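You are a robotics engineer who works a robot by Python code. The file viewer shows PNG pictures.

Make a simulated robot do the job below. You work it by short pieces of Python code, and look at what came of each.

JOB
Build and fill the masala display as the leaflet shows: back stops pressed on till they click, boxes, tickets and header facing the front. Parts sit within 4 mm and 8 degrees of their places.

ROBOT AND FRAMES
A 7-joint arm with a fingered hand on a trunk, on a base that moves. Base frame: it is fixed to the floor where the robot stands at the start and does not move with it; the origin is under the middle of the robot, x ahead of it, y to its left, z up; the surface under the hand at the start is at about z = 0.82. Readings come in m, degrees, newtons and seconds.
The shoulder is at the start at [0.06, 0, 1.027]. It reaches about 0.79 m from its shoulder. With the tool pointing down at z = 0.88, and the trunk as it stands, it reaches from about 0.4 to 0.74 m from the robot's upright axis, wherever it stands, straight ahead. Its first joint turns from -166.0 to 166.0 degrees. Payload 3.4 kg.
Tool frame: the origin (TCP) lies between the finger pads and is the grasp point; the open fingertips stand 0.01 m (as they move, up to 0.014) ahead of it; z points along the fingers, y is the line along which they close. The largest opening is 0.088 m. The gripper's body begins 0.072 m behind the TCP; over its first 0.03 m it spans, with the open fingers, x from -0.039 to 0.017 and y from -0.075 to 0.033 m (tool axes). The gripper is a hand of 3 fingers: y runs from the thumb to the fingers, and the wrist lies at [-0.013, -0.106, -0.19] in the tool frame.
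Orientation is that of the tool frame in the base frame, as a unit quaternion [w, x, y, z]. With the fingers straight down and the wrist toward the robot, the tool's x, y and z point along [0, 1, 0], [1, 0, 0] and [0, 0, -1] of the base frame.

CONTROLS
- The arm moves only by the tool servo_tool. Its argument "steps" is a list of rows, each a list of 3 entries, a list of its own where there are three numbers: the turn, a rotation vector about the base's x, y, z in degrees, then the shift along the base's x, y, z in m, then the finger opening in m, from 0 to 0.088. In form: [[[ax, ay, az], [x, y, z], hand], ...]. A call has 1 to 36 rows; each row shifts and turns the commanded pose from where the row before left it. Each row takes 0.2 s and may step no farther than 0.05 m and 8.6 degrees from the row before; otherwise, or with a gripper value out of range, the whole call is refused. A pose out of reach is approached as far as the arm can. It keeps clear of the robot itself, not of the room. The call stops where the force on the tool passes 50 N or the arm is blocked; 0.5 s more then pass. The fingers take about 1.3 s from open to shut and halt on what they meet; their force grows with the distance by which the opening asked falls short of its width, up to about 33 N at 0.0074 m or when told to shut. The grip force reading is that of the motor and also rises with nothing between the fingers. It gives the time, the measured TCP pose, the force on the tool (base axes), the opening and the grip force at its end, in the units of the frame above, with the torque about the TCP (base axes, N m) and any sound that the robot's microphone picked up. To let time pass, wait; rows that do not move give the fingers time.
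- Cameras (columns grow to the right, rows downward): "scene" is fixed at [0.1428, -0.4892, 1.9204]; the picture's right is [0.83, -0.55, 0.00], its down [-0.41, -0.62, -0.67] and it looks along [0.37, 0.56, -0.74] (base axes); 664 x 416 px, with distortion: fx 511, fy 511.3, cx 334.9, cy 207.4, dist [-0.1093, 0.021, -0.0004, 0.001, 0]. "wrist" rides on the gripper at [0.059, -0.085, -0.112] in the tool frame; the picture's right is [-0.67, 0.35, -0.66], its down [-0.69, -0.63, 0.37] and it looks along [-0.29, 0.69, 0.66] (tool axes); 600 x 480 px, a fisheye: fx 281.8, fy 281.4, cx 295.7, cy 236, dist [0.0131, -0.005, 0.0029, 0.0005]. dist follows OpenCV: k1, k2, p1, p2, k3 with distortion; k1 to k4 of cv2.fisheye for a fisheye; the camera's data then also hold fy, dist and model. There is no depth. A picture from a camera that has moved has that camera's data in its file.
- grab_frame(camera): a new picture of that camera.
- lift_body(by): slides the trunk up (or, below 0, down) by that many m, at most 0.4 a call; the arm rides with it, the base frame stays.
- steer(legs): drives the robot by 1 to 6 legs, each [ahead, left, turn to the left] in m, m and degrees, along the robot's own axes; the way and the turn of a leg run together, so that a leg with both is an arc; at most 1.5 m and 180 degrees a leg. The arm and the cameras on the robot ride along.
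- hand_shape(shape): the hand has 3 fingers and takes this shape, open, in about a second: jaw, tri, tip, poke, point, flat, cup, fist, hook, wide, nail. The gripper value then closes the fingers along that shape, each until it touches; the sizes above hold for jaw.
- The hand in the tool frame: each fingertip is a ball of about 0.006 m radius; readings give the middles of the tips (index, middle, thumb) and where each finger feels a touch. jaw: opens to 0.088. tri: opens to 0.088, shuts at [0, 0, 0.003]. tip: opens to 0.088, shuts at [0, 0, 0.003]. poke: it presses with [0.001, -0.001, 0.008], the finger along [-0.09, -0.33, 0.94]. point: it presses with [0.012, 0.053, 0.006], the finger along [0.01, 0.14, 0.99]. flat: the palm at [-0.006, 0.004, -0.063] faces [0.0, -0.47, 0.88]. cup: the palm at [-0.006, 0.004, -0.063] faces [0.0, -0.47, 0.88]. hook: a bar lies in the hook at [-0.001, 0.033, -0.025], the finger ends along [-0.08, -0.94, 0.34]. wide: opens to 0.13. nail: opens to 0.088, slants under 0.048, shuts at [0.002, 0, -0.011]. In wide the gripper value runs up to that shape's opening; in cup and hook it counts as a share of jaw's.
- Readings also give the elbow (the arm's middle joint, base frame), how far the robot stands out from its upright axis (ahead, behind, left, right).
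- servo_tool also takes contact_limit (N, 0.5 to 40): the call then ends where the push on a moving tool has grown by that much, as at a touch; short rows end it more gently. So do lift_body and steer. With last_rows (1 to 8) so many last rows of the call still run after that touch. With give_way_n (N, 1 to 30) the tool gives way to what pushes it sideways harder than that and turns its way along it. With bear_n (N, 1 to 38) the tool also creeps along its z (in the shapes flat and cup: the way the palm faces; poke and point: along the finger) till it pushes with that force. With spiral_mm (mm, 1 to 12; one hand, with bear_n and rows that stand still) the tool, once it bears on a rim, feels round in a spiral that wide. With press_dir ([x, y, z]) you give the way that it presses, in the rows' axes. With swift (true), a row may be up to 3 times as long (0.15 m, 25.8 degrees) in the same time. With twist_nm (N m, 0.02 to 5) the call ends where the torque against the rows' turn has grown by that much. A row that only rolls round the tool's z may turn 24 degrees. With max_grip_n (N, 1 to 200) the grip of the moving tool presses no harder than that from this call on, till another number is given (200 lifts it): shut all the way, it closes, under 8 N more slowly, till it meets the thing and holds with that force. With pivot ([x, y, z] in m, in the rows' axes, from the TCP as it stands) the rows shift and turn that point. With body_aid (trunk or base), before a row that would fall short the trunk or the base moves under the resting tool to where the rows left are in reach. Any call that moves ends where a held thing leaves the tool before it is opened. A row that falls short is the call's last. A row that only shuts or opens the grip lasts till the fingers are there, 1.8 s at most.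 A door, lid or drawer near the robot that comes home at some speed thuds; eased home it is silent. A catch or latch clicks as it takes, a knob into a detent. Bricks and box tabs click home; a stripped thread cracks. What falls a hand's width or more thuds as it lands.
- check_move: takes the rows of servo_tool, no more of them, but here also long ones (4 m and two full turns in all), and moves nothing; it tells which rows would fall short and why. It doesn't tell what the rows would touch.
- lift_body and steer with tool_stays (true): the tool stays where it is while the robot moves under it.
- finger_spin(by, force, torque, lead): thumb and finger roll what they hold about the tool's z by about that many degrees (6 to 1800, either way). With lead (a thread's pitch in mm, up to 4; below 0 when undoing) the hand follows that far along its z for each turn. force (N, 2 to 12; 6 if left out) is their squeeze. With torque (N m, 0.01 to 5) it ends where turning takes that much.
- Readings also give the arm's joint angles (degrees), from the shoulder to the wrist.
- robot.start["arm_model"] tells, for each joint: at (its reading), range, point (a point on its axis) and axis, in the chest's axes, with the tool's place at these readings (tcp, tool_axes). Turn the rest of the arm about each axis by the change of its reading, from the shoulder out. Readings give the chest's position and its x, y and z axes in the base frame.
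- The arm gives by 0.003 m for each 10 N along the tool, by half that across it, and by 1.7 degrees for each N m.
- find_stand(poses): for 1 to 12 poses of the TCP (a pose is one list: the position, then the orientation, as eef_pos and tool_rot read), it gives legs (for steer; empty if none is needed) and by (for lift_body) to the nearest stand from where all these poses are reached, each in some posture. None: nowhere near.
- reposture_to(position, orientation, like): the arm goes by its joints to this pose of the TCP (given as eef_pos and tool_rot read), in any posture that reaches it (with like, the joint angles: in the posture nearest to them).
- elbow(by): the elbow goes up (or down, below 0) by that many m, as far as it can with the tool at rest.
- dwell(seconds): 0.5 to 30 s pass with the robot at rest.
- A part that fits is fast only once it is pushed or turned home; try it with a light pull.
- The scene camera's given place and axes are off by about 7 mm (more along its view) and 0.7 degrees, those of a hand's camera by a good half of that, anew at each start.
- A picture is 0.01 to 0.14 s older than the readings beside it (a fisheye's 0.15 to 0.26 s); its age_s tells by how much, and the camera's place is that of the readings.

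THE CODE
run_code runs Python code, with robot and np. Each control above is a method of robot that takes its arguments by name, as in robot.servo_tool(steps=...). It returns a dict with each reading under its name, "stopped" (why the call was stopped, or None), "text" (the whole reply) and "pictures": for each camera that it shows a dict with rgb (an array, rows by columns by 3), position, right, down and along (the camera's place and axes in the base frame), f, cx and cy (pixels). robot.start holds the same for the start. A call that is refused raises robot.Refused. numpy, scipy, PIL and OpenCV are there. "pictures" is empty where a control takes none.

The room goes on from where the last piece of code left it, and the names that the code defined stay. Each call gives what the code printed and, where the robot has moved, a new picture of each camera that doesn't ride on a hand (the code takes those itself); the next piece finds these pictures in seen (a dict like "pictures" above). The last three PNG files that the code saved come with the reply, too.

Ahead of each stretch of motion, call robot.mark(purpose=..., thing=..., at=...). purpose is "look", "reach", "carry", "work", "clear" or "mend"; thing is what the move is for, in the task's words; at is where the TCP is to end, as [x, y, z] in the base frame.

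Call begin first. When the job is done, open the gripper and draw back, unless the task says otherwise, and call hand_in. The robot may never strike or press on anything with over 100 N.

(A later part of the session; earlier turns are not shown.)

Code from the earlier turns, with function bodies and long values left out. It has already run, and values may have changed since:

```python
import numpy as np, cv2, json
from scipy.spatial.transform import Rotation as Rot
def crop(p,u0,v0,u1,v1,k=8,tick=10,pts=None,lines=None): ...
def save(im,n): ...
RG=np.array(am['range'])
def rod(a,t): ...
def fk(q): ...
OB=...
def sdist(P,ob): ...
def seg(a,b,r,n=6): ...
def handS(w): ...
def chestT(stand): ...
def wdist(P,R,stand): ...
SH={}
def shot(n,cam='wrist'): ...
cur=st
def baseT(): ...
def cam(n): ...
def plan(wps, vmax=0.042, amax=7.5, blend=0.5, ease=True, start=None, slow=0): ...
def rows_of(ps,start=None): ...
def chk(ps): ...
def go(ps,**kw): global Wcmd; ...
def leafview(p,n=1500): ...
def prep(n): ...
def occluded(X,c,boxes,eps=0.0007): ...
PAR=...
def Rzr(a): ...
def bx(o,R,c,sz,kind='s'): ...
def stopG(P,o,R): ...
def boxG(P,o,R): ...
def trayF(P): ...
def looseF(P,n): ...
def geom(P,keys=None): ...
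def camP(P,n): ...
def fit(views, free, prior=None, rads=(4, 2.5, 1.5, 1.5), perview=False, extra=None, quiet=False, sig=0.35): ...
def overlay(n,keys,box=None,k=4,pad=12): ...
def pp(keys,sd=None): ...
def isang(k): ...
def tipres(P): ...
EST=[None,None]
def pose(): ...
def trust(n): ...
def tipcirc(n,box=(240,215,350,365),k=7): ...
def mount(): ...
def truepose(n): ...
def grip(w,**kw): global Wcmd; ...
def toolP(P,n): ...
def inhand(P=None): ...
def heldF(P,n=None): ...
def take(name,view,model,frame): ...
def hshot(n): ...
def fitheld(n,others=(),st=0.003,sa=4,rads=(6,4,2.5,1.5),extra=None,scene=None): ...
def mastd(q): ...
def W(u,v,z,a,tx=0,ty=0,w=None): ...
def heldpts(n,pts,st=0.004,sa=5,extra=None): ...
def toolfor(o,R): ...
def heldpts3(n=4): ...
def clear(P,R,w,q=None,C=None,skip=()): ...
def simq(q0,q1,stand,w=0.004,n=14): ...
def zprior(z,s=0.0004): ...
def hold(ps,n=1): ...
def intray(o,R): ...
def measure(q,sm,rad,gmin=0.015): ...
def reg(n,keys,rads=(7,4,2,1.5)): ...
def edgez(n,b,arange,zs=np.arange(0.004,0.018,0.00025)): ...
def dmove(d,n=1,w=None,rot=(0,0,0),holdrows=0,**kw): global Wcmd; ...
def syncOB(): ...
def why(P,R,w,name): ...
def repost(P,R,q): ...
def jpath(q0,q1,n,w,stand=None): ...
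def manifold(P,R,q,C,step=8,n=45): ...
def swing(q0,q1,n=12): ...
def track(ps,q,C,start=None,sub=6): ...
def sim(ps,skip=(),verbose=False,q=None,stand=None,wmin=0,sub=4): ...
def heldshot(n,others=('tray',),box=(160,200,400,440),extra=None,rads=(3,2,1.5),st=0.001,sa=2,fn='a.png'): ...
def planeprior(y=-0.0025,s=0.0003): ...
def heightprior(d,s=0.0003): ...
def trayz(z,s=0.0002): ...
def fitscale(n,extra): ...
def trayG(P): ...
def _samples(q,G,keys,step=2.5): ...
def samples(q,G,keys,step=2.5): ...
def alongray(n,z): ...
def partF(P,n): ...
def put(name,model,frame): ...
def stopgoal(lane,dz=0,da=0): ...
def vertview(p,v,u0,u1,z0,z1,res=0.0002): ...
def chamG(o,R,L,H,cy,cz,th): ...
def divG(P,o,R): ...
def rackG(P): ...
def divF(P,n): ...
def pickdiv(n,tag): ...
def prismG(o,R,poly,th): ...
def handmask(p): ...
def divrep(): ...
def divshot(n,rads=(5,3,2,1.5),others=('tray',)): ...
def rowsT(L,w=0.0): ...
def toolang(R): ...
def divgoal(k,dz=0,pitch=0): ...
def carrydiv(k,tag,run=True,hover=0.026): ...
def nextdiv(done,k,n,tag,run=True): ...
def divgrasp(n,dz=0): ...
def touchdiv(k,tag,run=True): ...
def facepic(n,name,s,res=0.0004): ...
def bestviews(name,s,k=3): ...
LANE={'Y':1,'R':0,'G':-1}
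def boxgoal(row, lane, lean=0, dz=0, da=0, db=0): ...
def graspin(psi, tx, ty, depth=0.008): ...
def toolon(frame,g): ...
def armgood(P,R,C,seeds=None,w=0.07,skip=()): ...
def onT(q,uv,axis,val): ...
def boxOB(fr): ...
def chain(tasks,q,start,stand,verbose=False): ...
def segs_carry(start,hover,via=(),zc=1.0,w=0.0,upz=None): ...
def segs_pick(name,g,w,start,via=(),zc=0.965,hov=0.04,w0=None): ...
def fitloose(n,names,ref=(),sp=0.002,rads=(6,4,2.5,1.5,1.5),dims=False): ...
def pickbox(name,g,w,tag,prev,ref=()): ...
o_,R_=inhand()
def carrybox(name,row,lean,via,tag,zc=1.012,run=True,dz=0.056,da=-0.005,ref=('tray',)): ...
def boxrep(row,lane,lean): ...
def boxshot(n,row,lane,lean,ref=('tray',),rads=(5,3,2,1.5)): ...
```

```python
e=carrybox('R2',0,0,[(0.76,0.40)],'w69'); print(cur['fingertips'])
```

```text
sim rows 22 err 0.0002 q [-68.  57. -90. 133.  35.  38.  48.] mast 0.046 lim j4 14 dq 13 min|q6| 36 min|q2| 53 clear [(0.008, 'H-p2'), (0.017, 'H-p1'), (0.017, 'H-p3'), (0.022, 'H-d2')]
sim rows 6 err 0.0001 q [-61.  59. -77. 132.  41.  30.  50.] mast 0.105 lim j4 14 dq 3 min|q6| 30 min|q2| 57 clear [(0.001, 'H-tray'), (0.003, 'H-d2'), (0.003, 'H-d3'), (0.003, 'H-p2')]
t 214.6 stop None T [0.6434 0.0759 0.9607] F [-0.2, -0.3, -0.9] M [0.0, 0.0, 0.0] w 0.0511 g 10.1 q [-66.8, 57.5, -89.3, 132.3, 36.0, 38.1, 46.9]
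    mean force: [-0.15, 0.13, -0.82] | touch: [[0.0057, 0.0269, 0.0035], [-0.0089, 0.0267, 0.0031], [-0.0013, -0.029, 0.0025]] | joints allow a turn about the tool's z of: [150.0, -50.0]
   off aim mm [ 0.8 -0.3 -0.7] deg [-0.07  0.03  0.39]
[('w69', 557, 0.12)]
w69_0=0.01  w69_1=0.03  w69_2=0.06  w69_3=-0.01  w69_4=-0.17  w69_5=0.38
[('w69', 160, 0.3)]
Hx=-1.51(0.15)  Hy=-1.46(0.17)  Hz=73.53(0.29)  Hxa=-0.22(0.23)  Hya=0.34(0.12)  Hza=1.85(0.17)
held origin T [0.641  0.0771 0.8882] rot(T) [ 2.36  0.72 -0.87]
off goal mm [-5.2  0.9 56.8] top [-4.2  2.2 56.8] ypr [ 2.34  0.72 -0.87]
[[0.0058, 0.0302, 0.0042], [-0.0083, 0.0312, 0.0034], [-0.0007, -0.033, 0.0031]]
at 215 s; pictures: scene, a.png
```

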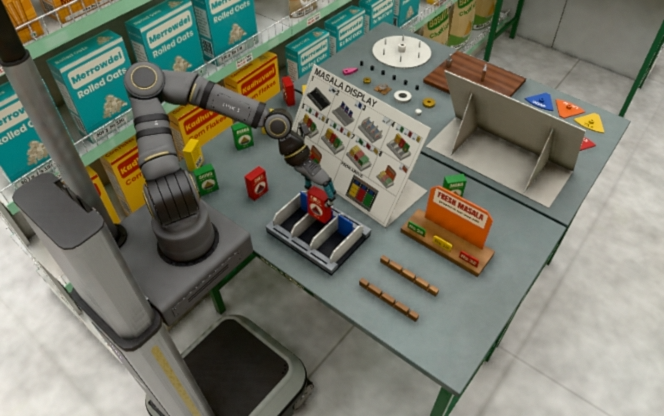

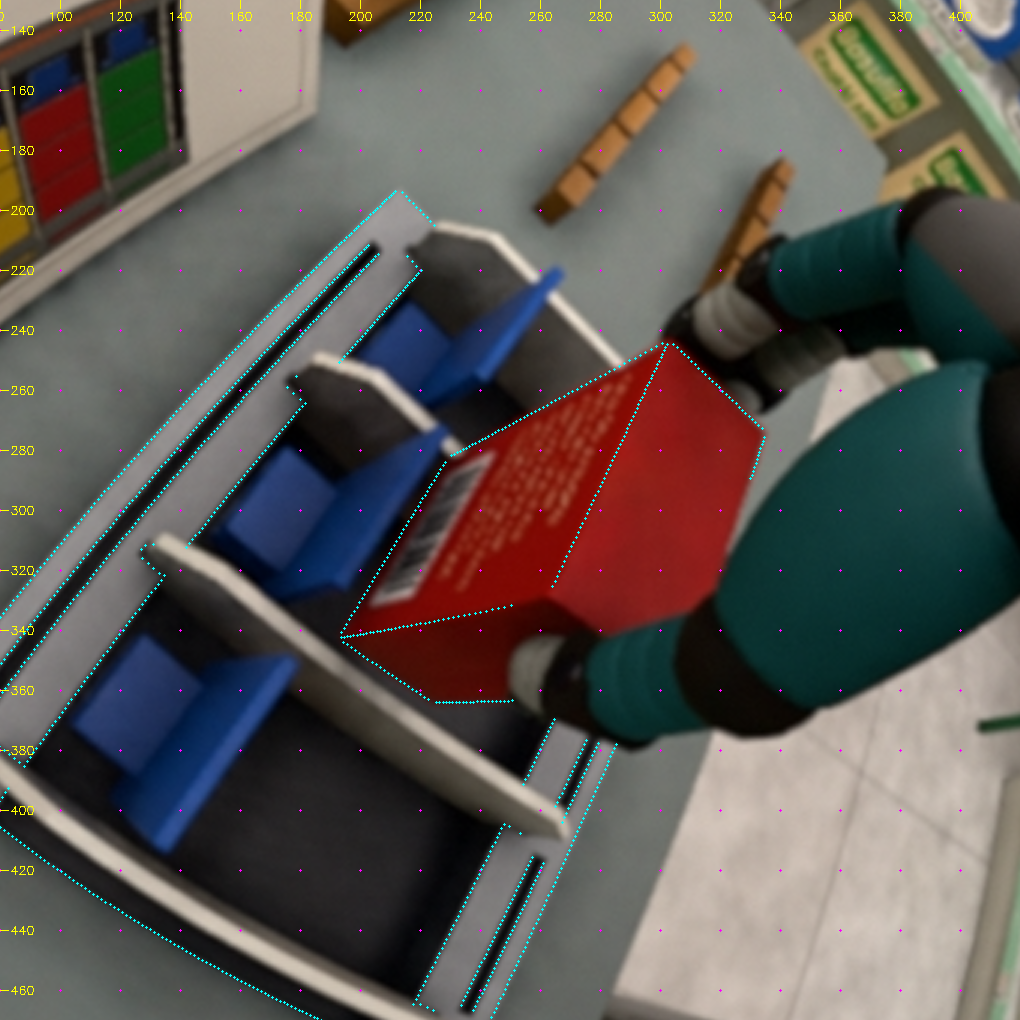

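```python
def setbox(name,row,lean,tag,ref=('tray',),da0=-0.002,db=0):
    lane=LANE[name[0]]; wb=cur['width']
    A=toolfor(*boxgoal(row,lane,lean,dz=0.050,da=da0,db=db)); B=toolfor(*boxgoal(row,lane,lean,dz=0.012,db=db)); Cc=toolfor(*boxgoal(row,lane,lean,dz=0.003,db=db)); D=toolfor(*boxgoal(row,lane,lean,dz=-0.002,db=db))
    p1=plan([(A[0],A[1],0.),(B[0],B[1],0.),(Cc[0],Cc[1],0.)],vmax=0.005,amax=2,blend=0,ease=False); p2=plan([(D[0],D[1],0.)],vmax=0.0017,blend=0,ease=False,start=Cc)
    sim(p1,wmin=wb)
    robot.mark(purpose='carry',thing={'R':'red','Y':'yellow','G':'green'}[name[0]]+' box',at=list(toolfor(*boxgoal(row,lane,lean))[0]))
    go(hold(p1+p2),contact_limit=2.0); return boxshot(tag,row,lane,lean,ref)
e=setbox('R2',0,0,'w70')
```

```text
sim rows 11 err 0.0 q [-60.  60. -78. 132.  42.  32.  50.] mast 0.106 lim j4 15 dq 1 min|q6| 32 min|q2| 58 clear [(0.003, 'H-d2'), (0.003, 'H-d3'), (0.003, 'H-p2'), (0.004, 'H-tray')]
t 217.9 stop stopped in row 14: the force on the tool changed by as much as was asked; the commanded pose now lies on the row's line, as far along as the tool got T [0.6474 0.0741 0.9043] F [0.2, -1.0, 0.1] M [-0.04, 0.0, 0.0] w 0.0502 g 9.9 q [-59.0, 59.7, -76.6, 131.1, 42.0, 31.5, 49.8]
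    touch: [[0.0059, 0.0271, 0.0021], [-0.0095, 0.0254, 0.0034], [0.0007, -0.0287, 0.0032]] | joints allow a turn about the tool's z of: [160.0, -50.0] | stopped in row 14: the force on the tool changed by as much as was asked; the commanded pose now lies on the row's line, as far along as the tool got
   off aim mm [ 0.1 -0.4  1.4] deg [0.04 0.19 0.44]
[('w70', 609, 0.18)]
w70_0=0.02  w70_1=-0.08  w70_2=-0.01  w70_3=0.93  w70_4=-0.13  w70_5=0.30
[('w70', 78, 0.27)]
Hx=-0.52(0.97)  Hy=-1.96(1.31)  Hz=71.96(0.72)  Hxa=-0.31(0.63)  Hya=0.54(0.48)  Hza=-0.46(0.32)
held origin T [0.6467 0.077  0.8334] rot(T) [-2.06  0.31 -0.02]
off goal mm [0.5 0.8 2. ] top [0.9 0.8 2. ] ypr [-2.08  0.31 -0.02]
at 218 s; pictures: scene, a.png
```

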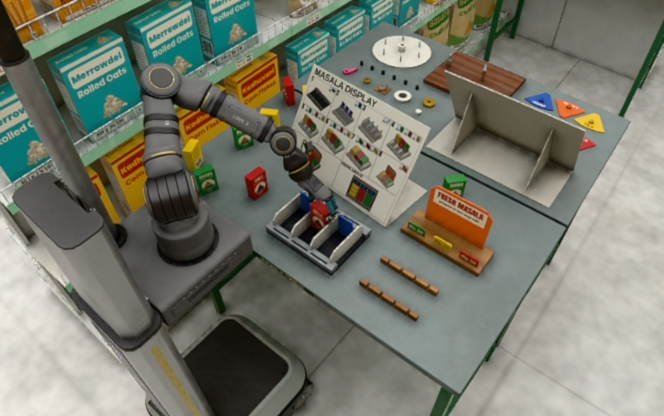

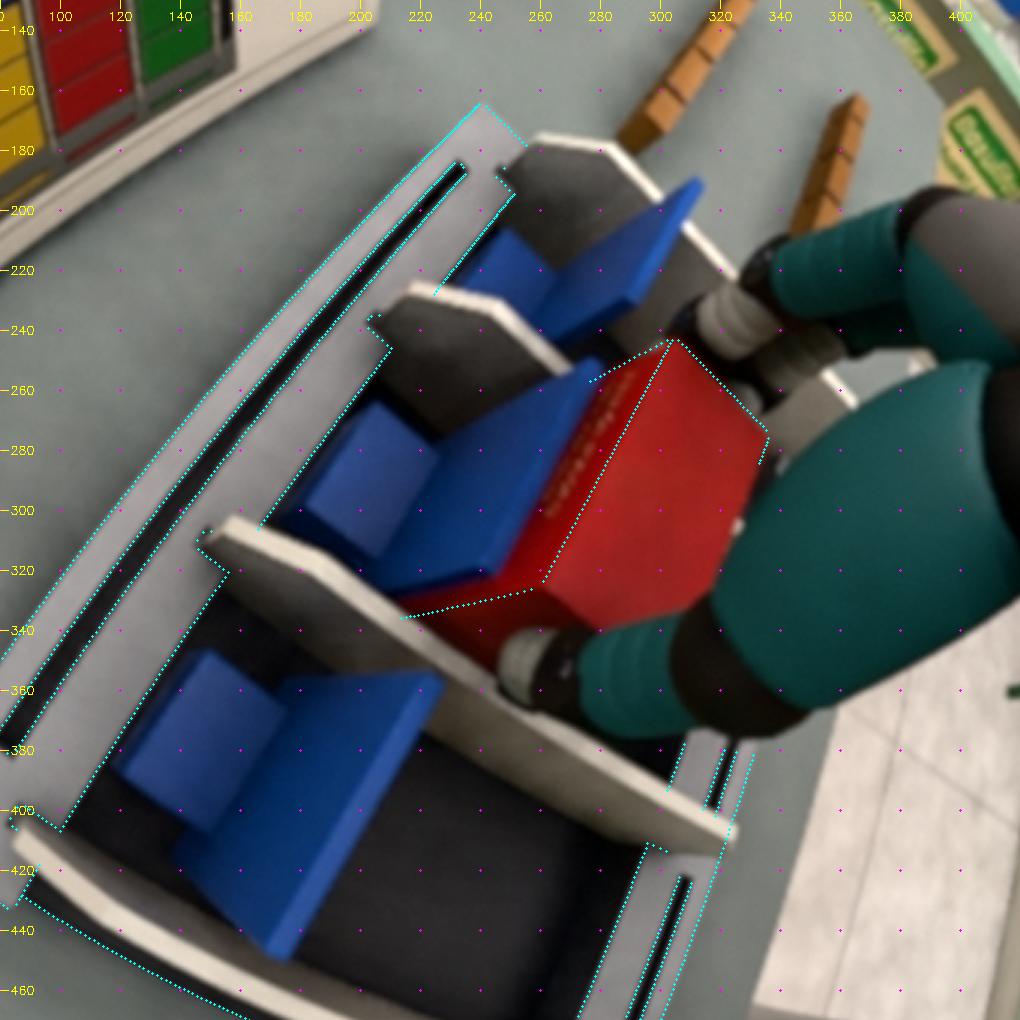

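```python
import time
def ftrack(ps,q,C,sub=3):
    cp,cR=C; q=np.array(q,float); p,R,_,_=fk(q); P0,R0=p,R; out=[]; er=[]
    for P,R,w in ps:
        P=(P-cp)@cR; R=cR.T@R; rv=Rot.from_matrix(R@R0.T).as_rotvec(); an=np.linalg.norm(rv)+1e-12
        for k in range(1,sub+2):
            f=min(k,sub)/sub; Pt=P0+(P-P0)*f; Rt=rod(rv/an,an*f)@R0
            p,Rr,pts,axs=fk(q); E=Rt@Rr.T; e=np.r_[Pt-p,0.1*np.array([E[2,1]-E[1,2],E[0,2]-E[2,0],E[1,0]-E[0,1]])]
            J=np.r_[np.cross(axs,p-pts).T,0.2*axs.T]; dq=np.degrees(J.T@np.linalg.solve(J@J.T+1e-4*np.eye(6),e)); q=q+dq*min(1,15/(np.abs(dq).max()+1e-9))
        out.append(q); er.append(np.linalg.norm(e)); P0,R0=P,R
    return np.array(out),np.array(er)
WQ=np.array([1,1,0.8,0.8,0.5,0.5,0.3])
def fclear(ps,Q,C,names,wmin=0,held=None):
    Xs=[];rs=[]
    for (P,R,w),q in zip(ps,Q):
        S=handS(max(w,wmin)); pts=fk(q)[2]@C[1].T+C[0]; A=np.array(seg(pts[1],pts[3],0.055)+seg(pts[3],pts[4],0.05,3)+seg(pts[4],pts[5],0.042,8)+[np.r_[pts[5],0.058]])
        Xs+= [P+S[:,:3]@R.T,A[:,:3]]; rs+=[S[:,3],A[:,3]]
        if held is not None: Xs.append(P+held@R.T); rs.append(np.zeros(len(held)))
    X=np.concatenate(Xs); r=np.concatenate(rs)
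    return {n:(sdist(X,OB[n])-r).min() for n in names}
def pathcost(ps,q,C,qend=None,need={},wmin=0,held=None,skiprows=1,dflt=0.018,wend=1.0):
    Q,er=ftrack(ps,q,C); D=np.diff(np.r_[[q],Q],axis=0)
    c=np.linalg.norm(D*WQ,axis=1).sum()+3*len(ps)+3*np.maximum(np.abs(D).max(1)-11,0).sum()
    lim=np.minimum(Q-RG[:,0],RG[:,1]-Q); m=np.array([15,15,15,7,15,15,15]); c+=6*np.maximum(m-lim,0).max(0).sum()+4000*np.maximum(er-0.003,0).sum()
    c+=4000*max(0.04-min(mastd(x) for x in Q),0)
    cl=fclear(ps[skiprows:],Q[skiprows:],C,[n for n in OB if need.get(n,dflt) is not None],wmin,held)
    c+=sum(12000*max(need.get(n,0.03 if n in('leaf','shelf') else dflt)-v,0) for n,v in cl.items())
    if qend is not None: c+=wend*np.linalg.norm((Q[-1]-qend)*WQ)
    return c
def es(f,x0,sg,tmax=25,seed=0,lam=12):
    rng=np.random.default_rng(seed); x=np.array(x0,float); fx=f(x); s=1.0; t0=time.time(); n=0; f0=fx
    while time.time()-t0<tmax and s>0.03:
        Z=rng.standard_normal((lam,len(x)))*(rng.random((lam,len(x)))<0.6); X=x+s*Z*sg; F=np.array([f(y) for y in X]); n+=lam; i=np.argsort(F)
        xm=X[i[:3]].mean(0); fm=f(xm)
        if min(F[i[0]],fm)<fx: x,fx=(xm,fm) if fm<F[i[0]] else (X[i[0]],F[i[0]]); s*=1.05
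        else: s*=0.75
    print('es',n,round(f0),'->',round(fx),'s',round(s,2)); return x,fx
def optvia(mk,via0,q,C,tmax=25,seed=0,sg=(0.03,0.03,0.015,15,8,10),**kw):
    x0=np.array(via0,float).ravel(); n=len(via0)
    f=lambda x: pathcost(mk([tuple(v) for v in x.reshape(n,6)]),q,C,**kw)
    x,fx=es(f,x0,np.tile(sg,n),tmax,seed); v=[tuple(np.round(v,3)) for v in x.reshape(n,6)]; print([tuple(float(a) for a in b) for b in v]); return v,fx
def placed(name,row,lane):
    put(name+'p',boxG,boxgoal(row,lane)); 
placed('R2',0,0)
gY=graspin(0,0,30,0.009); C=chestT(baseT()); st0=pose(); q0=np.array(cur['joint angles'])
mk=lambda v: segs_pick('Y2',gY,0.046,st0,v,zc=0.965,hov=0.042,w0=0.068)[0]
v,fx=optvia(mk,[(0.70,0.20,0.98,-40,0,5),(0.78,0.38,0.98,5,0,20)],q0,C,qend=np.array([23,64,55,79,-15,27,-9]),need={'R2p':0.003,'p1':0.01,'p2':0.01,'p3':0.01,'leaf':0.022},tmax=40)
q=sim(mk(v),verbose=True)
```

```text
es 288 503 -> 272 s 0.08
[(0.724, 0.195, 0.923, -48.484, -12.707, -11.123), (0.812, 0.437, 0.937, 9.429, -16.341, 9.61)]
[0.647 0.075 0.925] [-62.  59. -82. 132.  40.  34.  50.] 0.0001 [(-0.001, 'R2p'), (0.016, 'p2')]
[0.649 0.078 0.952] [-66.  57. -87. 131.  37.  38.  48.] 0.0001 [(0.028, 'R2p'), (0.043, 'p2')]
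[0.66  0.094 0.954] [-67.  56. -87. 130.  35.  39.  45.] 0.0001 [(0.027, 'R2p'), (0.041, 'p2')]
[0.672 0.114 0.948] [-68.  54. -85. 128.  34.  39.  42.] 0.0001 [(0.023, 'R2p'), (0.035, 'p2')]
[0.685 0.134 0.942] [-68.  52. -82. 126.  34.  38.  38.] 0.0001 [(0.027, 'R2p'), (0.034, 'p2')]
[0.697 0.154 0.936] [-67.  51. -79. 123.  33.  38.  35.] 0.0001 [(0.038, 'p3'), (0.041, 'R2p')]
[0.71  0.173 0.93 ] [-65.  50. -75. 120.  32.  38.  31.] 0.0001 [(0.047, 'p3'), (0.061, 'd3')]
[0.722 0.194 0.925] [-64.  48. -71. 117.  32.  39.  27.] 0.0002 [(0.056, 'd4'), (0.061, 'p3')]
[0.733 0.221 0.925] [-64.  46. -69. 116.  32.  38.  23.] 0.0002 [(0.059, 'leaf'), (0.066, 'd4')]
[0.744 0.25  0.926] [-64.  43. -66. 114.  32.  37.  18.] 0.0002 [(0.051, 'leaf'), (0.063, 'R1')]
[0.755 0.279 0.928] [-62.  41. -62. 112.  33.  36.  14.] 0.0 [(0.043, 'leaf'), (0.066, 'R1')]
[0.765 0.308 0.93 ] [-60.  39. -57. 110.  35.  35.   9.] 0.0 [(0.035, 'leaf'), (0.074, 'R1')]
[0.776 0.337 0.931] [-57.  38. -52. 106.  36.  35.   3.] 0.0 [(0.029, 'leaf'), (0.086, 'R1')]
[0.786 0.366 0.933] [-54.  38. -47. 102.  39.  35.  -3.] 0.0 [(0.022, 'leaf'), (0.082, 'Y2')]
[0.797 0.395 0.935] [-50.  39. -41.  98.  41.  36.  -9.] 0.0 [(0.027, 'leaf'), (0.051, 'Y2')]
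[0.807 0.423 0.936] [-46.  40. -36.  93.  44.  38. -16.] 0.0 [(0.028, 'Y2'), (0.047, 'leaf')]
[0.819 0.442 0.941] [-41.  41. -31.  89.  49.  38. -24.] 0.0 [(0.02, 'Y2'), (0.049, 'G2')]
[0.832 0.451 0.948] [-34.  41. -25.  87.  56.  38. -34.] 0.0 [(0.025, 'Y2'), (0.053, 'G2')]
[0.844 0.461 0.955] [-27.  42. -19.  85.  63.  40. -43.] 0.0 [(0.033, 'Y2'), (0.057, 'leaf')]
[0.856 0.469 0.96 ] [-22.  45. -15.  81.  69.  43. -51.] 0.0 [(0.04, 'Y2'), (0.044, 'leaf')]
[0.86  0.472 0.95 ] [-20.  47. -12.  80.  72.  43. -56.] 0.0001 [(0.033, 'Y2'), (0.033, 'leaf')]
[0.861 0.473 0.941] [-19.  48. -12.  80.  73.  43. -57.] 0.0001 [(0.026, 'Y2'), (0.028, 'leaf')]
sim rows 22 err 0.0002 q [-19.  48. -12.  80.  73.  43. -57.] mast 0.105 lim j4 15 dq 10 min|q6| 32 min|q2| 38 clear [(-0.001, 'R2p'), (0.016, 'p2'), (0.02, 'Y2'), (0.022, 'leaf')]
at 218 s; pictures: none, as the robot has not moved
```

```python
def optvia(mk,via0,q,C,tmax=25,seed=0,sg=(0.03,0.03,0.012,15,8,10),zmin=0.955,**kw):
    x0=np.array(via0,float).ravel(); n=len(via0)
    f=lambda x: pathcost(mk([tuple(v) for v in x.reshape(n,6)]),q,C,**kw)+5000*np.maximum(zmin-x.reshape(n,6)[:,2],0).sum()
    x,fx=es(f,x0,np.tile(sg,n),tmax,seed); v=[tuple(float(a) for a in np.round(v,3)) for v in x.reshape(n,6)]; print(v); return v,fx
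def heldof(g,n=3):
    gg=np.linspace(-1,1,n); S=np.array([(a,b,c) for a in gg for b in gg for c in gg])*[PAR['bt']/2,PAR['bw']/2,PAR['bh']/2]+[0,0,PAR['bh']/2]
    return (S-g[0])@g[1]
Wcmd=0.068
vP,fx=optvia(mk,[(0.724,0.195,0.96,-48,-8,-5),(0.80,0.42,0.96,9,-10,10)],q0,C,need={'R2p':0.003,'p1':0.01,'p2':0.01,'p3':0.01,'leaf':0.024},tmax=20)
p1,p2=segs_pick('Y2',gY,0.046,st0,vP,zc=0.965,hov=0.042,w0=0.068); q=sim(p1); qg=sim(p2,q=q)
hv=toolon(boxgoal(0,1,8,dz=0.056,da=-0.005),gY); pl=toolon(boxgoal(0,1,8),gY); dn=plan([(pl[0],pl[1],0.028)],vmax=0.015,start=hv)
mkc=lambda v: segs_carry(p2[-1][:2],hv,v,1.012,w=0.028)+dn
need={'Y2':None,'R2p':0.003,'p1':0.0,'p2':0.0,'p3':0.0,'d3':0,'d4':0,'tray':None,'table':None,'railF':0,'railB':0,'leaf':0.006}
vC,fx=optvia(mkc,[(0.80,0.42,1.012,25,0,25),(0.70,0.25,1.012,10,0,30)],qg,C,need=need,held=heldof(gY),zmin=1.0,tmax=20)
q=sim(mkc(vC),q=qg,verbose=True,skip=('Y2',))
Wcmd=0.0
```

```text
es 132 200 -> 185 s 0.32
[(0.777, 0.191, 0.963, -46.737, -12.479, -10.776), (0.799, 0.428, 0.966, 2.367, -25.161, 11.641)]
sim rows 22 err 0.0002 q [-24.  49. -18.  80.  78.  46. -58.] mast 0.106 lim j4 15 dq 10 min|q6| 32 min|q2| 40 clear [(0.006, 'R2p'), (0.018, 'p1'), (0.021, 'p3'), (0.026, 'Y2')]
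sim rows 6 err 0.0 q [-22.  54. -15.  79.  82.  44. -64.] mast 0.114 lim j2 64 dq 1 min|q6| 44 min|q2| 50 clear [(0.007, 'Y2'), (0.009, 'leaf'), (0.049, 'G2')]
es 120 221 -> 209 s 0.42
[(0.812, 0.378, 1.005, 19.512, -6.018, 39.947), (0.737, 0.239, 1.01, 13.53, -2.354, 36.552)]
[0.861 0.473 0.918] [-23.  52. -16.  79.  80.  44. -62.] 0.0001 [(0.017, 'leaf'), (0.046, 'G2')]
[0.861 0.473 0.952] [-24.  48. -18.  80.  77.  46. -57.] 0.0002 [(0.033, 'leaf'), (0.064, 'G2')]
[0.86  0.472 0.985] [-25.  44. -20.  80.  73.  48. -52.] 0.0002 [(0.048, 'leaf'), (0.091, 'G2')]
[0.853 0.458 1.003] [-24.  41. -21.  82.  72.  51. -51.] 0.0 [(0.057, 'leaf'), (0.107, 'G2')]
[0.838 0.429 1.004] [-22.  38. -22.  88.  74.  54. -53.] 0.0001 [(0.042, 'leaf'), (0.11, 'G2')]
[0.823 0.399 1.005] [-19.  35. -22.  93.  75.  57. -55.] 0.0001 [(0.033, 'leaf'), (0.122, 'G2')]
[0.807 0.37  1.005] [-16.  33. -23.  98.  75.  59. -57.] 0.0001 [(0.042, 'leaf'), (0.134, 'G2')]
[0.791 0.34  1.006] [-14.  29. -25. 103.  75.  60. -61.] 0.0001 [(0.055, 'leaf'), (0.141, 'R1')]
[0.775 0.31  1.007] [-12.  26. -27. 108.  74.  60. -64.] 0.0001 [(0.068, 'leaf'), (0.131, 'R1')]
[0.759 0.281 1.009] [-10.  23. -29. 113.  74.  61. -68.] 0.0001 [(0.081, 'leaf'), (0.123, 'R1')]
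[0.743 0.251 1.01 ] [ -7.  20. -31. 116.  73.  62. -71.] 0.0001 [(0.094, 'leaf'), (0.122, 'R1')]
[0.722 0.226 1.01 ] [ -5.  16. -34. 122.  72.  61. -75.] 0.0002 [(0.112, 'leaf'), (0.121, 'p3')]
[0.697 0.203 1.011] [ -3.  11. -37. 128.  72.  59. -80.] 0.0 [(0.108, 'p3'), (0.128, 'R2p')]
[0.672 0.18  1.011] [ -1.   6. -40. 134.  72.  57. -85.] 0.0 [(0.103, 'p3'), (0.112, 'R2p')]
[0.648 0.158 1.011] [  3.   1. -43. 139.  71.  56. -90.] 0.0 [(0.096, 'R2p'), (0.1, 'p3')]
[0.632 0.144 0.999] [  5.   3. -46. 142.  73.  58. -97.] 0.0 [(0.079, 'R2p'), (0.089, 'p3')]
[0.631 0.143 0.977] [   6.    9.  -45.  142.   79.   60. -104.] 0.0 [(0.059, 'R2p'), (0.068, 'p3')]
[0.631 0.142 0.967] [   7.   12.  -45.  142.   82.   61. -107.] 0.0001 [(0.05, 'R2p'), (0.058, 'p3')]
[0.631 0.142 0.96 ] [   7.   14.  -44.  142.   84.   62. -109.] 0.0001 [(0.047, 'R2p'), (0.052, 'p3')]
[0.632 0.142 0.948] [   8.   18.  -43.  142.   87.   63. -112.] 0.0001 [(0.037, 'R2p'), (0.039, 'p3')]
[0.633 0.142 0.936] [   9.   21.  -41.  141.   90.   65. -114.] 0.0001 [(0.026, 'p3'), (0.03, 'R2p')]
[0.634 0.142 0.923] [  10.   25.  -40.  141.   92.   66. -117.] 0.0001 [(0.014, 'p3'), (0.023, 'R2p')]
[0.635 0.142 0.915] [  11.   27.  -39.  140.   94.   67. -119.] 0.0001 [(0.006, 'p3'), (0.019, 'R2p')]
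[0.636 0.142 0.911] [  11.   28.  -38.  140.   95.   67. -119.] 0.0 [(0.003, 'p3'), (0.017, 'R2p')]
sim rows 24 err 0.0002 q [  11.   28.  -38.  140.   95.   67. -119.] mast 0.114 lim j4 5 dq 7 min|q6| 44 min|q2| 1 clear [(0.003, 'p3'), (0.017, 'R2p'), (0.017, 'leaf'), (0.028, 'p2')]
at 218 s; pictures: none, as the robot has not moved
```

```python
for tx in (0,-5,-10):
    for ty in (20,25,30):
        g=graspin(0,tx,ty,0.009); P,R=toolon(looseF(PAR,'Y2'),g); s='tx %d ty %d leaf %s |'%(tx,ty,why(P,R,0.046,'leaf')[1:])
        for lean in (8,11):
            P,R=toolon(boxgoal(0,1,lean),g); s+=' lean %d d %.3f p3 %.4f'%(lean,wdist(P,R,baseT()),why(P,R,0.030,'p3')[1])
        print(s)
save(overlay('w68c',['leaf'],(250,300,600,480),3),'a.png')
```

```text
tx 0 ty 20 leaf (np.float64(0.03), array([-0.013, -0.06 , -0.128,  0.043])) | lean 8 d 0.238 p3 0.0040 lean 11 d 0.231 p3 0.0070
tx 0 ty 25 leaf (np.float64(0.019), array([-0.013, -0.06 , -0.128,  0.043])) | lean 8 d 0.251 p3 0.0030 lean 11 d 0.245 p3 0.0070
tx 0 ty 30 leaf (np.float64(0.009), array([-0.013, -0.06 , -0.128,  0.043])) | lean 8 d 0.264 p3 0.0030 lean 11 d 0.259 p3 0.0060
tx -5 ty 20 leaf (np.float64(0.026), array([-0.013, -0.06 , -0.128,  0.043])) | lean 8 d 0.250 p3 0.0020 lean 11 d 0.242 p3 0.0060
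tx -5 ty 25 leaf (np.float64(0.015), array([-0.013, -0.06 , -0.128,  0.043])) | lean 8 d 0.262 p3 0.0020 lean 11 d 0.255 p3 0.0060
tx -5 ty 30 leaf (np.float64(0.004), array([-0.013, -0.06 , -0.128,  0.043])) | lean 8 d 0.276 p3 0.0010 lean 11 d 0.269 p3 0.0050
tx -10 ty 20 leaf (np.float64(0.024), array([-0.013, -0.06 , -0.128,  0.043])) | lean 8 d 0.262 p3 0.0010 lean 11 d 0.253 p3 0.0050
tx -10 ty 25 leaf (np.float64(0.012), array([-0.013, -0.06 , -0.128,  0.043])) | lean 8 d 0.275 p3 0.0010 lean 11 d 0.267 p3 0.0040
tx -10 ty 30 leaf (np.float64(0.0), array([-0.013, -0.06 , -0.128,  0.043])) | lean 8 d 0.288 p3 0.0000 lean 11 d 0.281 p3 0.0040
Traceback (most recent call last):
  File "code136", line 7, in <module>
    save(overlay('w68c',['leaf'],(250,300,600,480),3),'a.png')
         ~~~~~~~^^^^^^^^^^^^^^^^^^^^^^^^^^^^^^^^^^^^^
  File "code16", line 138, in overlay
    q=camP(PAR,n); sm=samples(q,geom(PAR),keys,1.5); U=np.concatenate([s[3] for s in sm])
                                                       ~~~~~~~~~~~~~~^^^^^^^^^^^^^^^^^^^^
ValueError: need at least one array to concatenate
at 218 s; pictures: none, as the robot has not moved
```

```python
gY=graspin(0,-3,24,0.009)
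NM={'R':'red box','Y':'yellow box','G':'green box'}
Wcmd=0.068
vP=[(0.755,0.20,0.965,-47,-10,-8),(0.80,0.425,0.966,4,-18,10)]
p1,p2=segs_pick('Y2',gY,0.046,pose(),vP,zc=0.965,hov=0.042,w0=0.068); q=sim(p1); qg=sim(p2,q=q)
hv=toolon(boxgoal(0,1,9,dz=0.056,da=-0.005),gY); pl=toolon(boxgoal(0,1,9),gY); dn=plan([(pl[0],pl[1],0.028)],vmax=0.015,start=hv)
vC=[(0.805,0.385,1.008,20,-6,32),(0.735,0.24,1.01,12,-3,32)]
sim(segs_carry(p2[-1][:2],hv,vC,1.012,w=0.028)+dn,q=qg,skip=('Y2',))
Wcmd=0.0
```

```text
sim rows 21 err 0.0002 q [-27.  49. -20.  78.  69.  44. -52.] mast 0.104 lim j4 15 dq 10 min|q6| 32 min|q2| 36 clear [(0.006, 'R2p'), (0.018, 'p1'), (0.021, 'p3'), (0.025, 'Y2')]
sim rows 6 err 0.0 q [-25.  54. -17.  77.  73.  41. -58.] mast 0.114 lim j2 64 dq 1 min|q6| 41 min|q2| 50 clear [(0.006, 'Y2'), (0.019, 'leaf'), (0.049, 'G2')]
sim rows 24 err 0.0002 q [   5.   24.  -42.  143.   95.   60. -121.] mast 0.114 lim j4 3 dq 9 min|q6| 41 min|q2| 1 clear [(0.004, 'p3'), (0.02, 'R2p'), (0.027, 'leaf'), (0.029, 'p2')]
at 218 s; pictures: none, as the robot has not moved
```

```python
def release(name,w,tag=None):
    robot.mark(purpose='clear',thing=NM[name[0]] if name[0] in NM else name,at=list(pose()[0]+[0,0,0.05]))
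    keep=EST[0] is cur; grip(w)
    if keep: EST[0]=cur
release('R2',0.068); print(cur['fingertips'])
shot('w71')
robot.mark(purpose='reach',thing='yellow box',at=list(p2[-1][0]))
go(hold(p1))
shot('w72'); fitloose('w72',['Y2'],ref=['Y3','R3'])
save(overlay('w72',['Y2','Y3','R3','G2'],(40,60,460,480),3),'a.png')
save(crop(SH['w71'],160,180,400,400,4,20),'b.png')
```

```text
t 219.1 stop None T [0.6476 0.0741 0.904 ] F [0.1, 0.1, 0.2] M [-0.01, 0.02, 0.03] w 0.068 g 0.0 q [-58.9, 59.7, -76.5, 131.1, 42.0, 31.4, 49.8]
    mean force: [-0.37, -0.21, 0.37] | joints allow a turn about the tool's z of: [160.0, -50.0]
[[0.0046, 0.04, 0.003], [-0.0101, 0.0387, 0.0028], [-0.0001, -0.0413, 0.0025]]
t 223.9 stop None T [0.8626 0.4738 0.9402] F [-0.2, 0.1, -0.7] M [0.0, -0.01, -0.01] w 0.0462 g 0.2 q [-25.2, 49.6, -18.3, 76.1, 67.6, 43.8, -51.2]
    joints allow a turn about the tool's z of: [90.0, -50.0]
   off aim mm [ 1.9  0.6 -1.1] deg [-0.05  0.13  0.01]
[('w72', 134, 0.19)]
Y2u=861.54(0.37)  Y2v=472.12(0.36)  Y2a=28.80(0.33)
w72_0=0.03  w72_1=0.02  w72_2=0.11  w72_3=-0.28  w72_4=0.46  w72_5=0.61
at 224 s; pictures: scene, a.png, b.png
```

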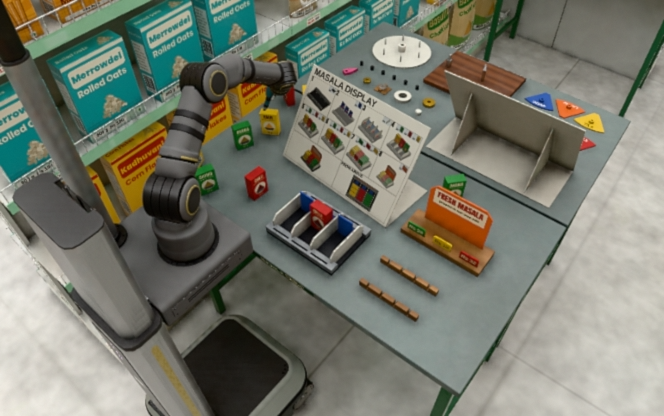

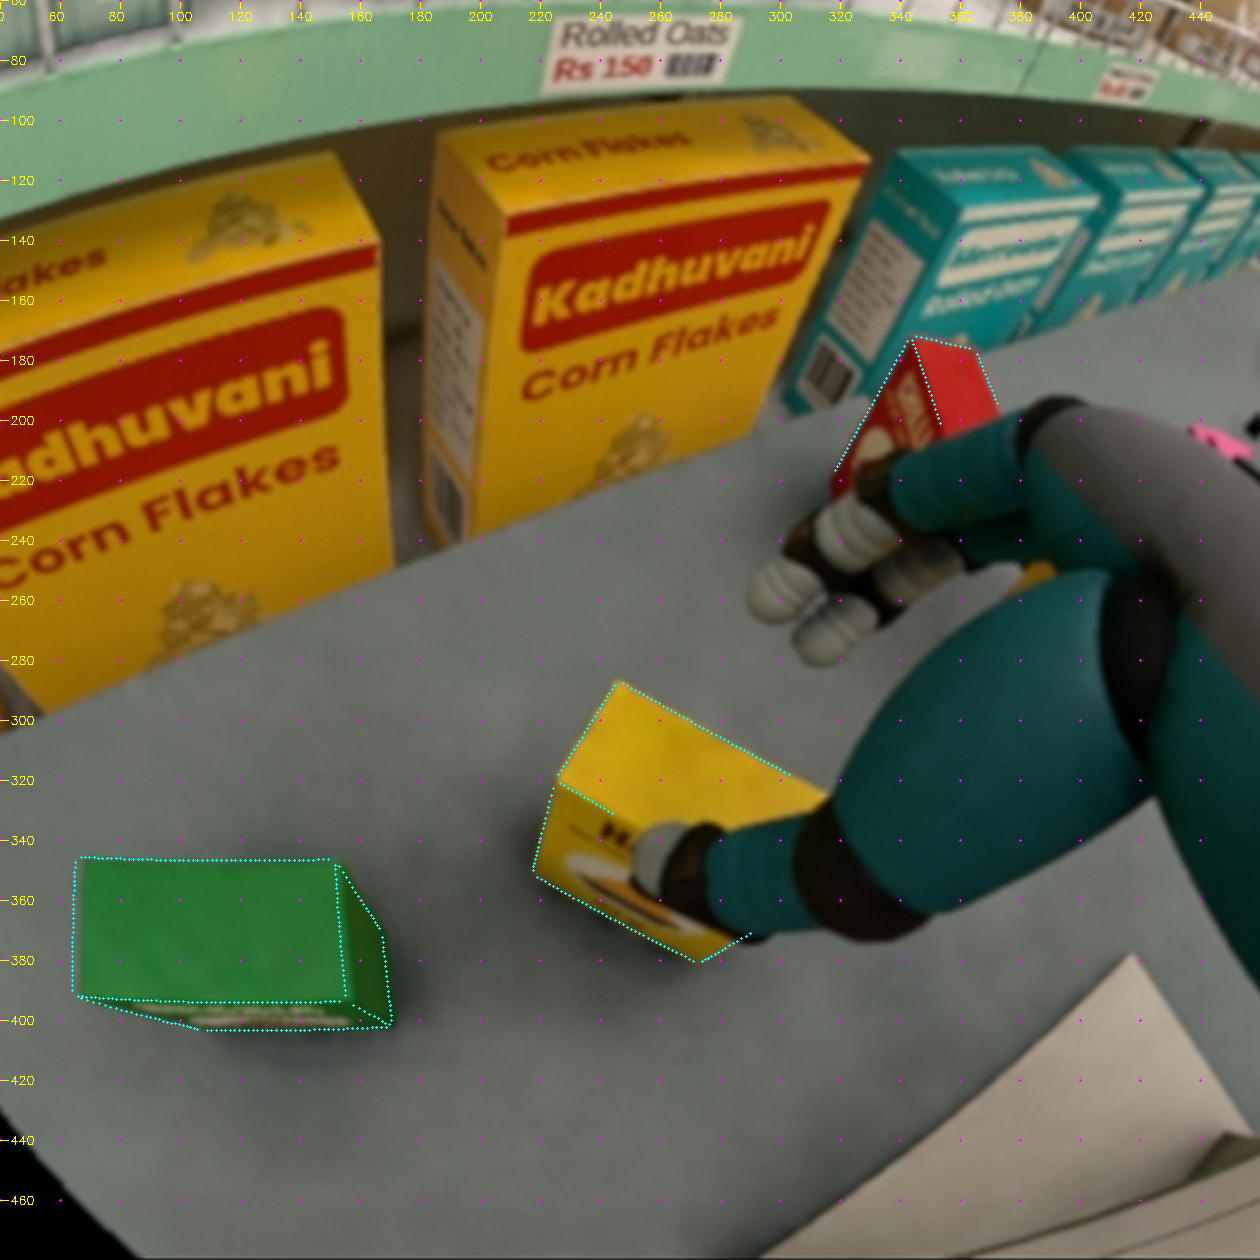

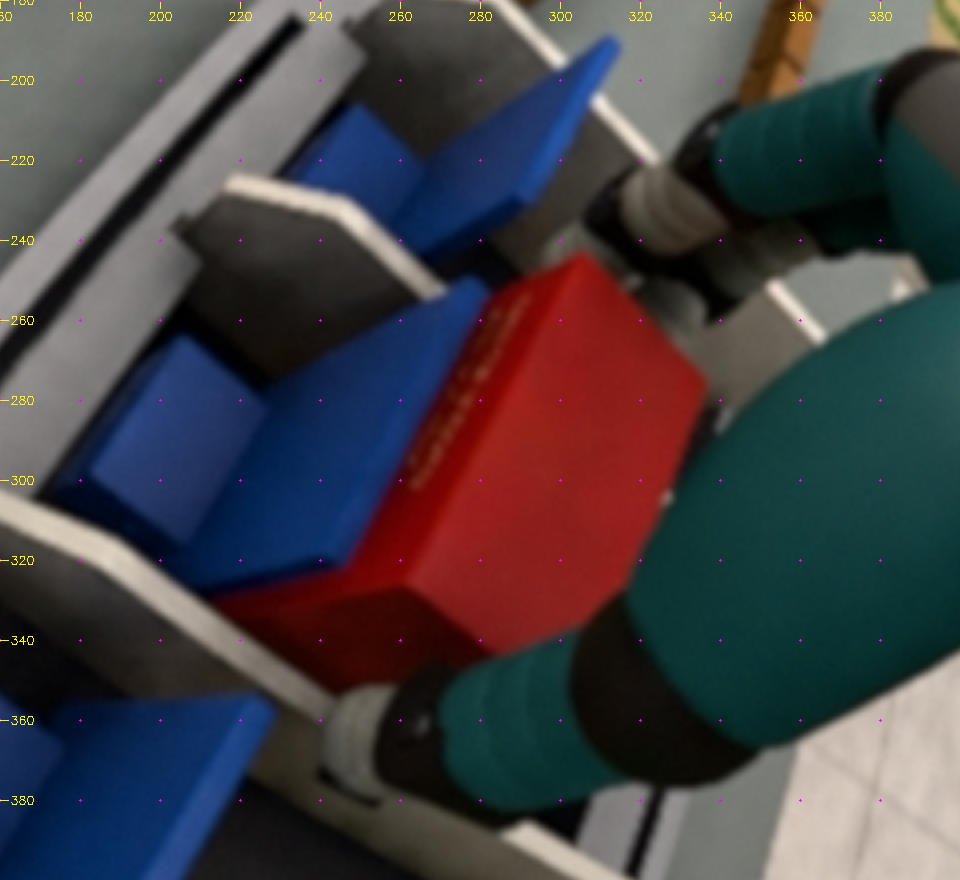

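```python
fitloose('w72',['Y2','G2'],ref=['R3'])
def closeon(n=10):
    grip(0.0,max_grip_n=n)
    for i in range(3):
        if cur['grasp_force']>0.85*n and '-,' not in cur['text'].split('touch')[-1].split('\n')[0] and ', -]' not in cur['text']: break
        dmove([0,0,0],n=2,w=0.0)
def pickbox(name,g,w,tag,prev,ref=(),force=10):
    trust(prev); Pg,Rg=toolon(looseF(PAR,name),g); P0,R0=pose()
    ps=plan([(Pg+[0,0,0.026],Rg,w),(Pg,Rg,w)],vmax=0.008,blend=0,ease=False); sim(ps)
    robot.mark(purpose='reach',thing=NM[name[0]],at=list(Pg))
    go(hold(ps),contact_limit=2.5)
    if cur['stopped']: return False
    shot(tag+'a'); reg(tag+'a',[name]+list(ref),rads=(5,3,2,1.5)); P,R=truepose(tag+'a'); o,Rb=looseF(PAR,name); d=((P-o)@Rb-g[0])*1000; print('TCP off plan in box frame',np.round(d,1))
    if np.abs(d).max()>3.5:
        save(overlay(tag+'a',[name]+list(ref),(100,130,420,480),3),'a.png'); return False
    closeon(force); print(cur['fingertips']); hshot(tag+'b')
    for i in range(6): PAR[tag+'b_%d'%i]=PAR[tag+'a_%d'%i]
    if ref: reg(tag+'b',list(ref),rads=(4,3,2,1.5))
    take(name,tag+'b',boxG,(o,Rb)); fitheld(tag+'b',rads=(6,4,2,1.5),st=0.0015,sa=2); trust(tag+'b')
    o_,R_=inhand(); print('TCP in held frame',np.round((-o_)@R_*1000,1))
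    save(overlay(tag+'b',['H']+list(ref),(60,130,420,450),3),'a.png'); return True
print(pickbox('Y2',gY,0.046,'w73','w72',ref=['G2','R3']))
```

```text
[('w72', 283, 0.23)]
Y2u=861.55(0.36)  Y2v=472.17(0.35)  Y2a=28.75(0.33)  G2u=759.25(0.39)  G2v=493.49(0.48)  G2a=65.82(0.23)
w72_0=0.03  w72_1=0.05  w72_2=0.10  w72_3=-0.26  w72_4=0.50  w72_5=0.65
sim rows 6 err 0.0 q [-24.  54. -15.  76.  71.  41. -57.] mast 0.114 lim j2 64 dq 1 min|q6| 41 min|q2| 50 clear [(0.006, 'Y2'), (0.018, 'leaf'), (0.049, 'G2')]
t 226.5 stop None T [0.8582 0.4724 0.8988] F [0.4, -0.1, -0.9] M [0.03, -0.02, -0.01] w 0.0462 g 0.0 q [-22.7, 53.6, -14.5, 76.8, 71.5, 40.4, -58.2]
    joints allow a turn about the tool's z of: [90.0, -50.0]
   off aim mm [-3.6 -0.8 -0.5] deg [ 0.15 -0.36  0.09]
[('w73a', 365, 0.21)]
w73a_0=-0.02  w73a_1=0.15  w73a_2=0.18  w73a_3=0.87  w73a_4=-0.03  w73a_5=-0.28
TCP off plan in box frame [-1.6 -0.5  0.2]
t 228.1 stop None T [0.8581 0.4725 0.8985] F [0.0, 1.1, -0.2] M [0.04, 0.02, -0.01] w 0.0243 g 9.6 q [-22.7, 53.6, -14.5, 76.8, 71.5, 40.4, -58.2]
    mean force: [0.05, 0.12, 0.12] | touch: [[0.0052, 0.0129, 0.0023], [-0.0107, 0.013, 0.0028], [0.0006, -0.0147, 0.0021]] | joints allow a turn about the tool's z of: [90.0, -50.0]
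[[0.0054, 0.0171, 0.0035], [-0.0094, 0.0177, 0.0029], [0.0003, -0.0184, 0.0027]]
[('w73b', 313, 0.2)]
w73b_0=0.02  w73b_1=0.15  w73b_2=0.17  w73b_3=0.19  w73b_4=-0.19  w73b_5=0.07
[('w73b', 117, 0.18)]
Hx=-32.10(0.27)  Hy=3.35(0.17)  Hz=71.28(0.35)  Hxa=0.71(0.18)  Hya=-1.13(0.14)  Hza=0.42(0.27)
held origin T [0.8598 0.472  0.8213] rot(T) [29.17 -1.13  0.7 ]
TCP in held frame [ 1.6  1.  78.2]
True
at 228 s; pictures: scene, a.png
```

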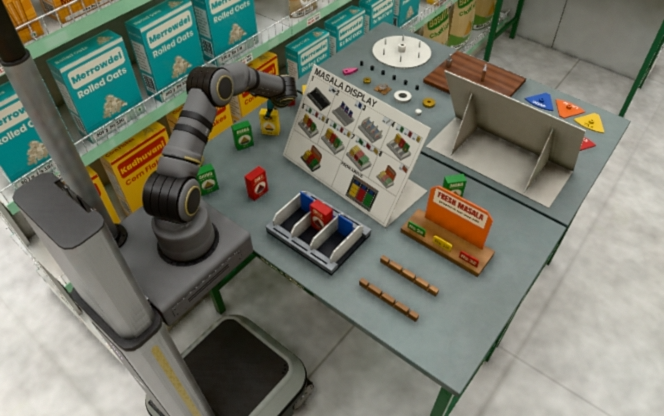

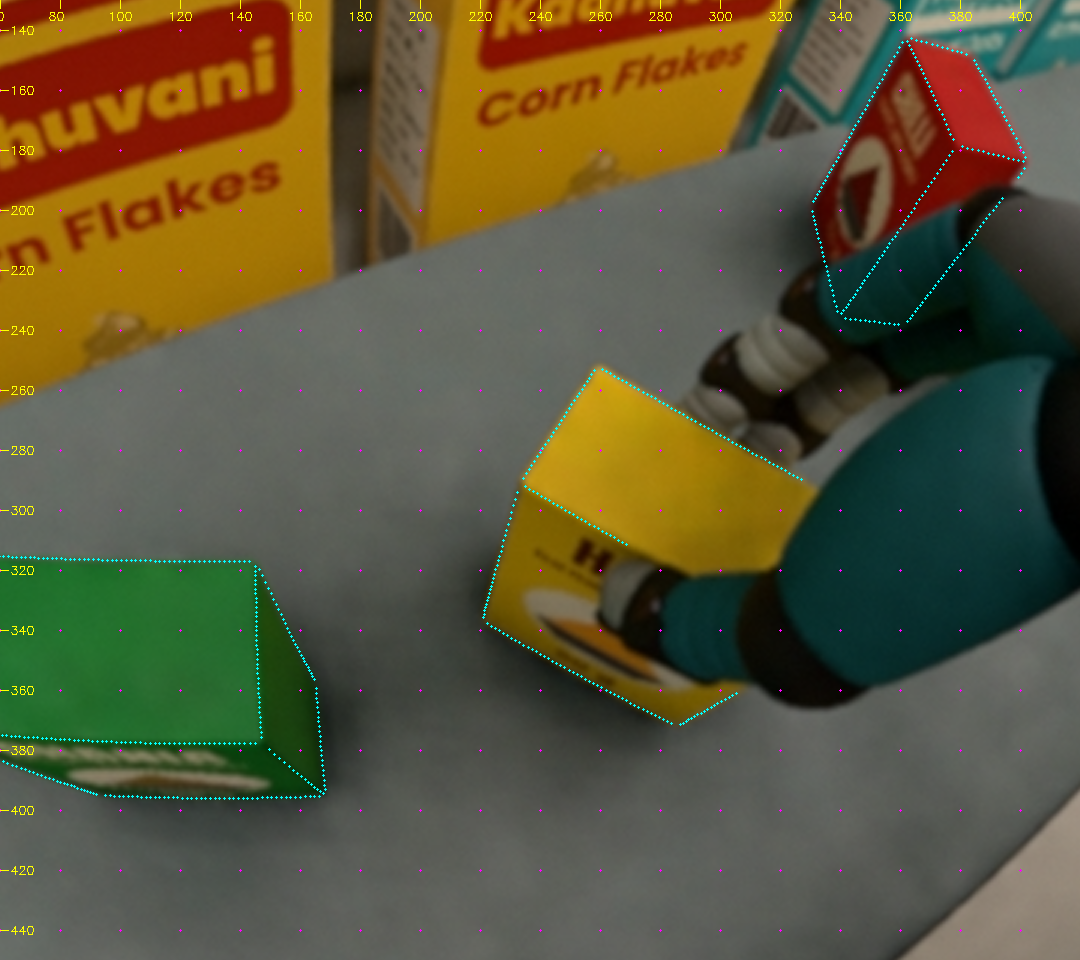

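```python
ps=carrybox('Y2',0,9,vC,'w74',run=False)
chk(ps)
```

```text
sim rows 17 err 0.0002 q [   3.    4.  -44.  144.   77.   50. -104.] mast 0.114 lim j4 3 dq 8 min|q6| 41 min|q2| 1 clear [(0.009, 'H-p3'), (0.01, 'H-R2p'), (0.017, 'H-p2'), (0.022, 'H-d3')]
sim rows 6 err 0.0002 q [   7.   22.  -39.  143.   95.   57. -120.] mast 0.114 lim j4 3 dq 4 min|q6| 50 min|q2| 7 clear [(0.001, 'H-tray'), (0.003, 'H-d3'), (0.003, 'H-d4'), (0.004, 'H-p3')]
check: every row is in reach
fingertips at the last pose, as now bent (base frame): [[0.571, 0.34, 0.967], [0.576, 0.327, 0.961], [0.538, 0.324, 0.963]]
at 228 s; pictures: scene
```

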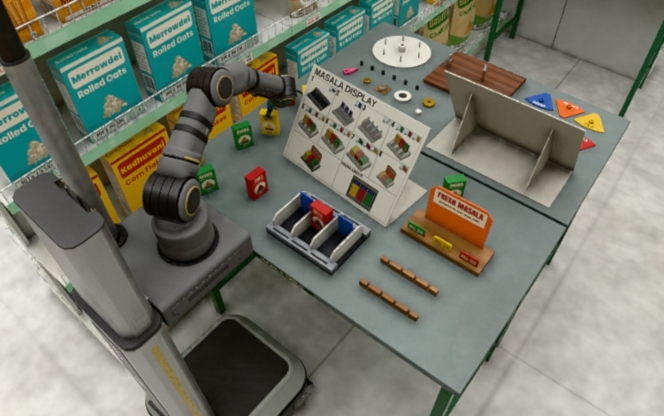

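```python
e=carrybox('Y2',0,9,vC,'w74'); print(cur['fingertips'])
```

```text
sim rows 17 err 0.0002 q [   3.    4.  -44.  144.   77.   50. -104.] mast 0.114 lim j4 3 dq 8 min|q6| 41 min|q2| 1 clear [(0.009, 'H-p3'), (0.01, 'H-R2p'), (0.017, 'H-p2'), (0.022, 'H-d3')]
sim rows 6 err 0.0002 q [   7.   22.  -39.  143.   95.   57. -120.] mast 0.114 lim j4 3 dq 4 min|q6| 50 min|q2| 7 clear [(0.001, 'H-tray'), (0.003, 'H-d3'), (0.003, 'H-d4'), (0.004, 'H-p3')]
t 232.9 stop None T [0.6299 0.1435 0.9655] F [-0.7, 0.4, 0.1] M [-0.01, 0.01, -0.04] w 0.0224 g 10.2 q [2.9, 5.2, -44.1, 143.7, 78.2, 49.8, -103.7]
    mean force: [0.28, 0.13, -0.42] | touch: [[0.0049, 0.0132, 0.0031], [-0.0103, 0.0132, 0.0026], [0.0007, -0.0146, 0.0026]] | joints allow a turn about the tool's z of: [10.0, -200.0]
   off aim mm [-0.4  0.5 -1.5] deg [ 0.02  0.11 -0.26]
[('w74', 284, 0.14)]
w74_0=-0.00  w74_1=0.03  w74_2=-0.01  w74_3=0.35  w74_4=-0.12  w74_5=-0.48
[('w74', 117, 0.14)]
Hx=-33.78(0.27)  Hy=1.24(0.17)  Hz=70.54(0.35)  Hxa=-0.43(0.18)  Hya=0.18(0.14)  Hza=-0.12(0.27)
held origin T [0.638  0.1407 0.8895] rot(T) [-0.89 -7.6  -1.13]
off goal mm [-8.  -1.3 56. ] top [-5.9  0.5 56.2] ypr [-0.91 -7.6  -1.13]
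[[0.0055, 0.0159, 0.0026], [-0.0109, 0.0178, 0.0029], [0.0005, -0.0183, 0.0034]]
at 233 s; pictures: scene, a.png
```

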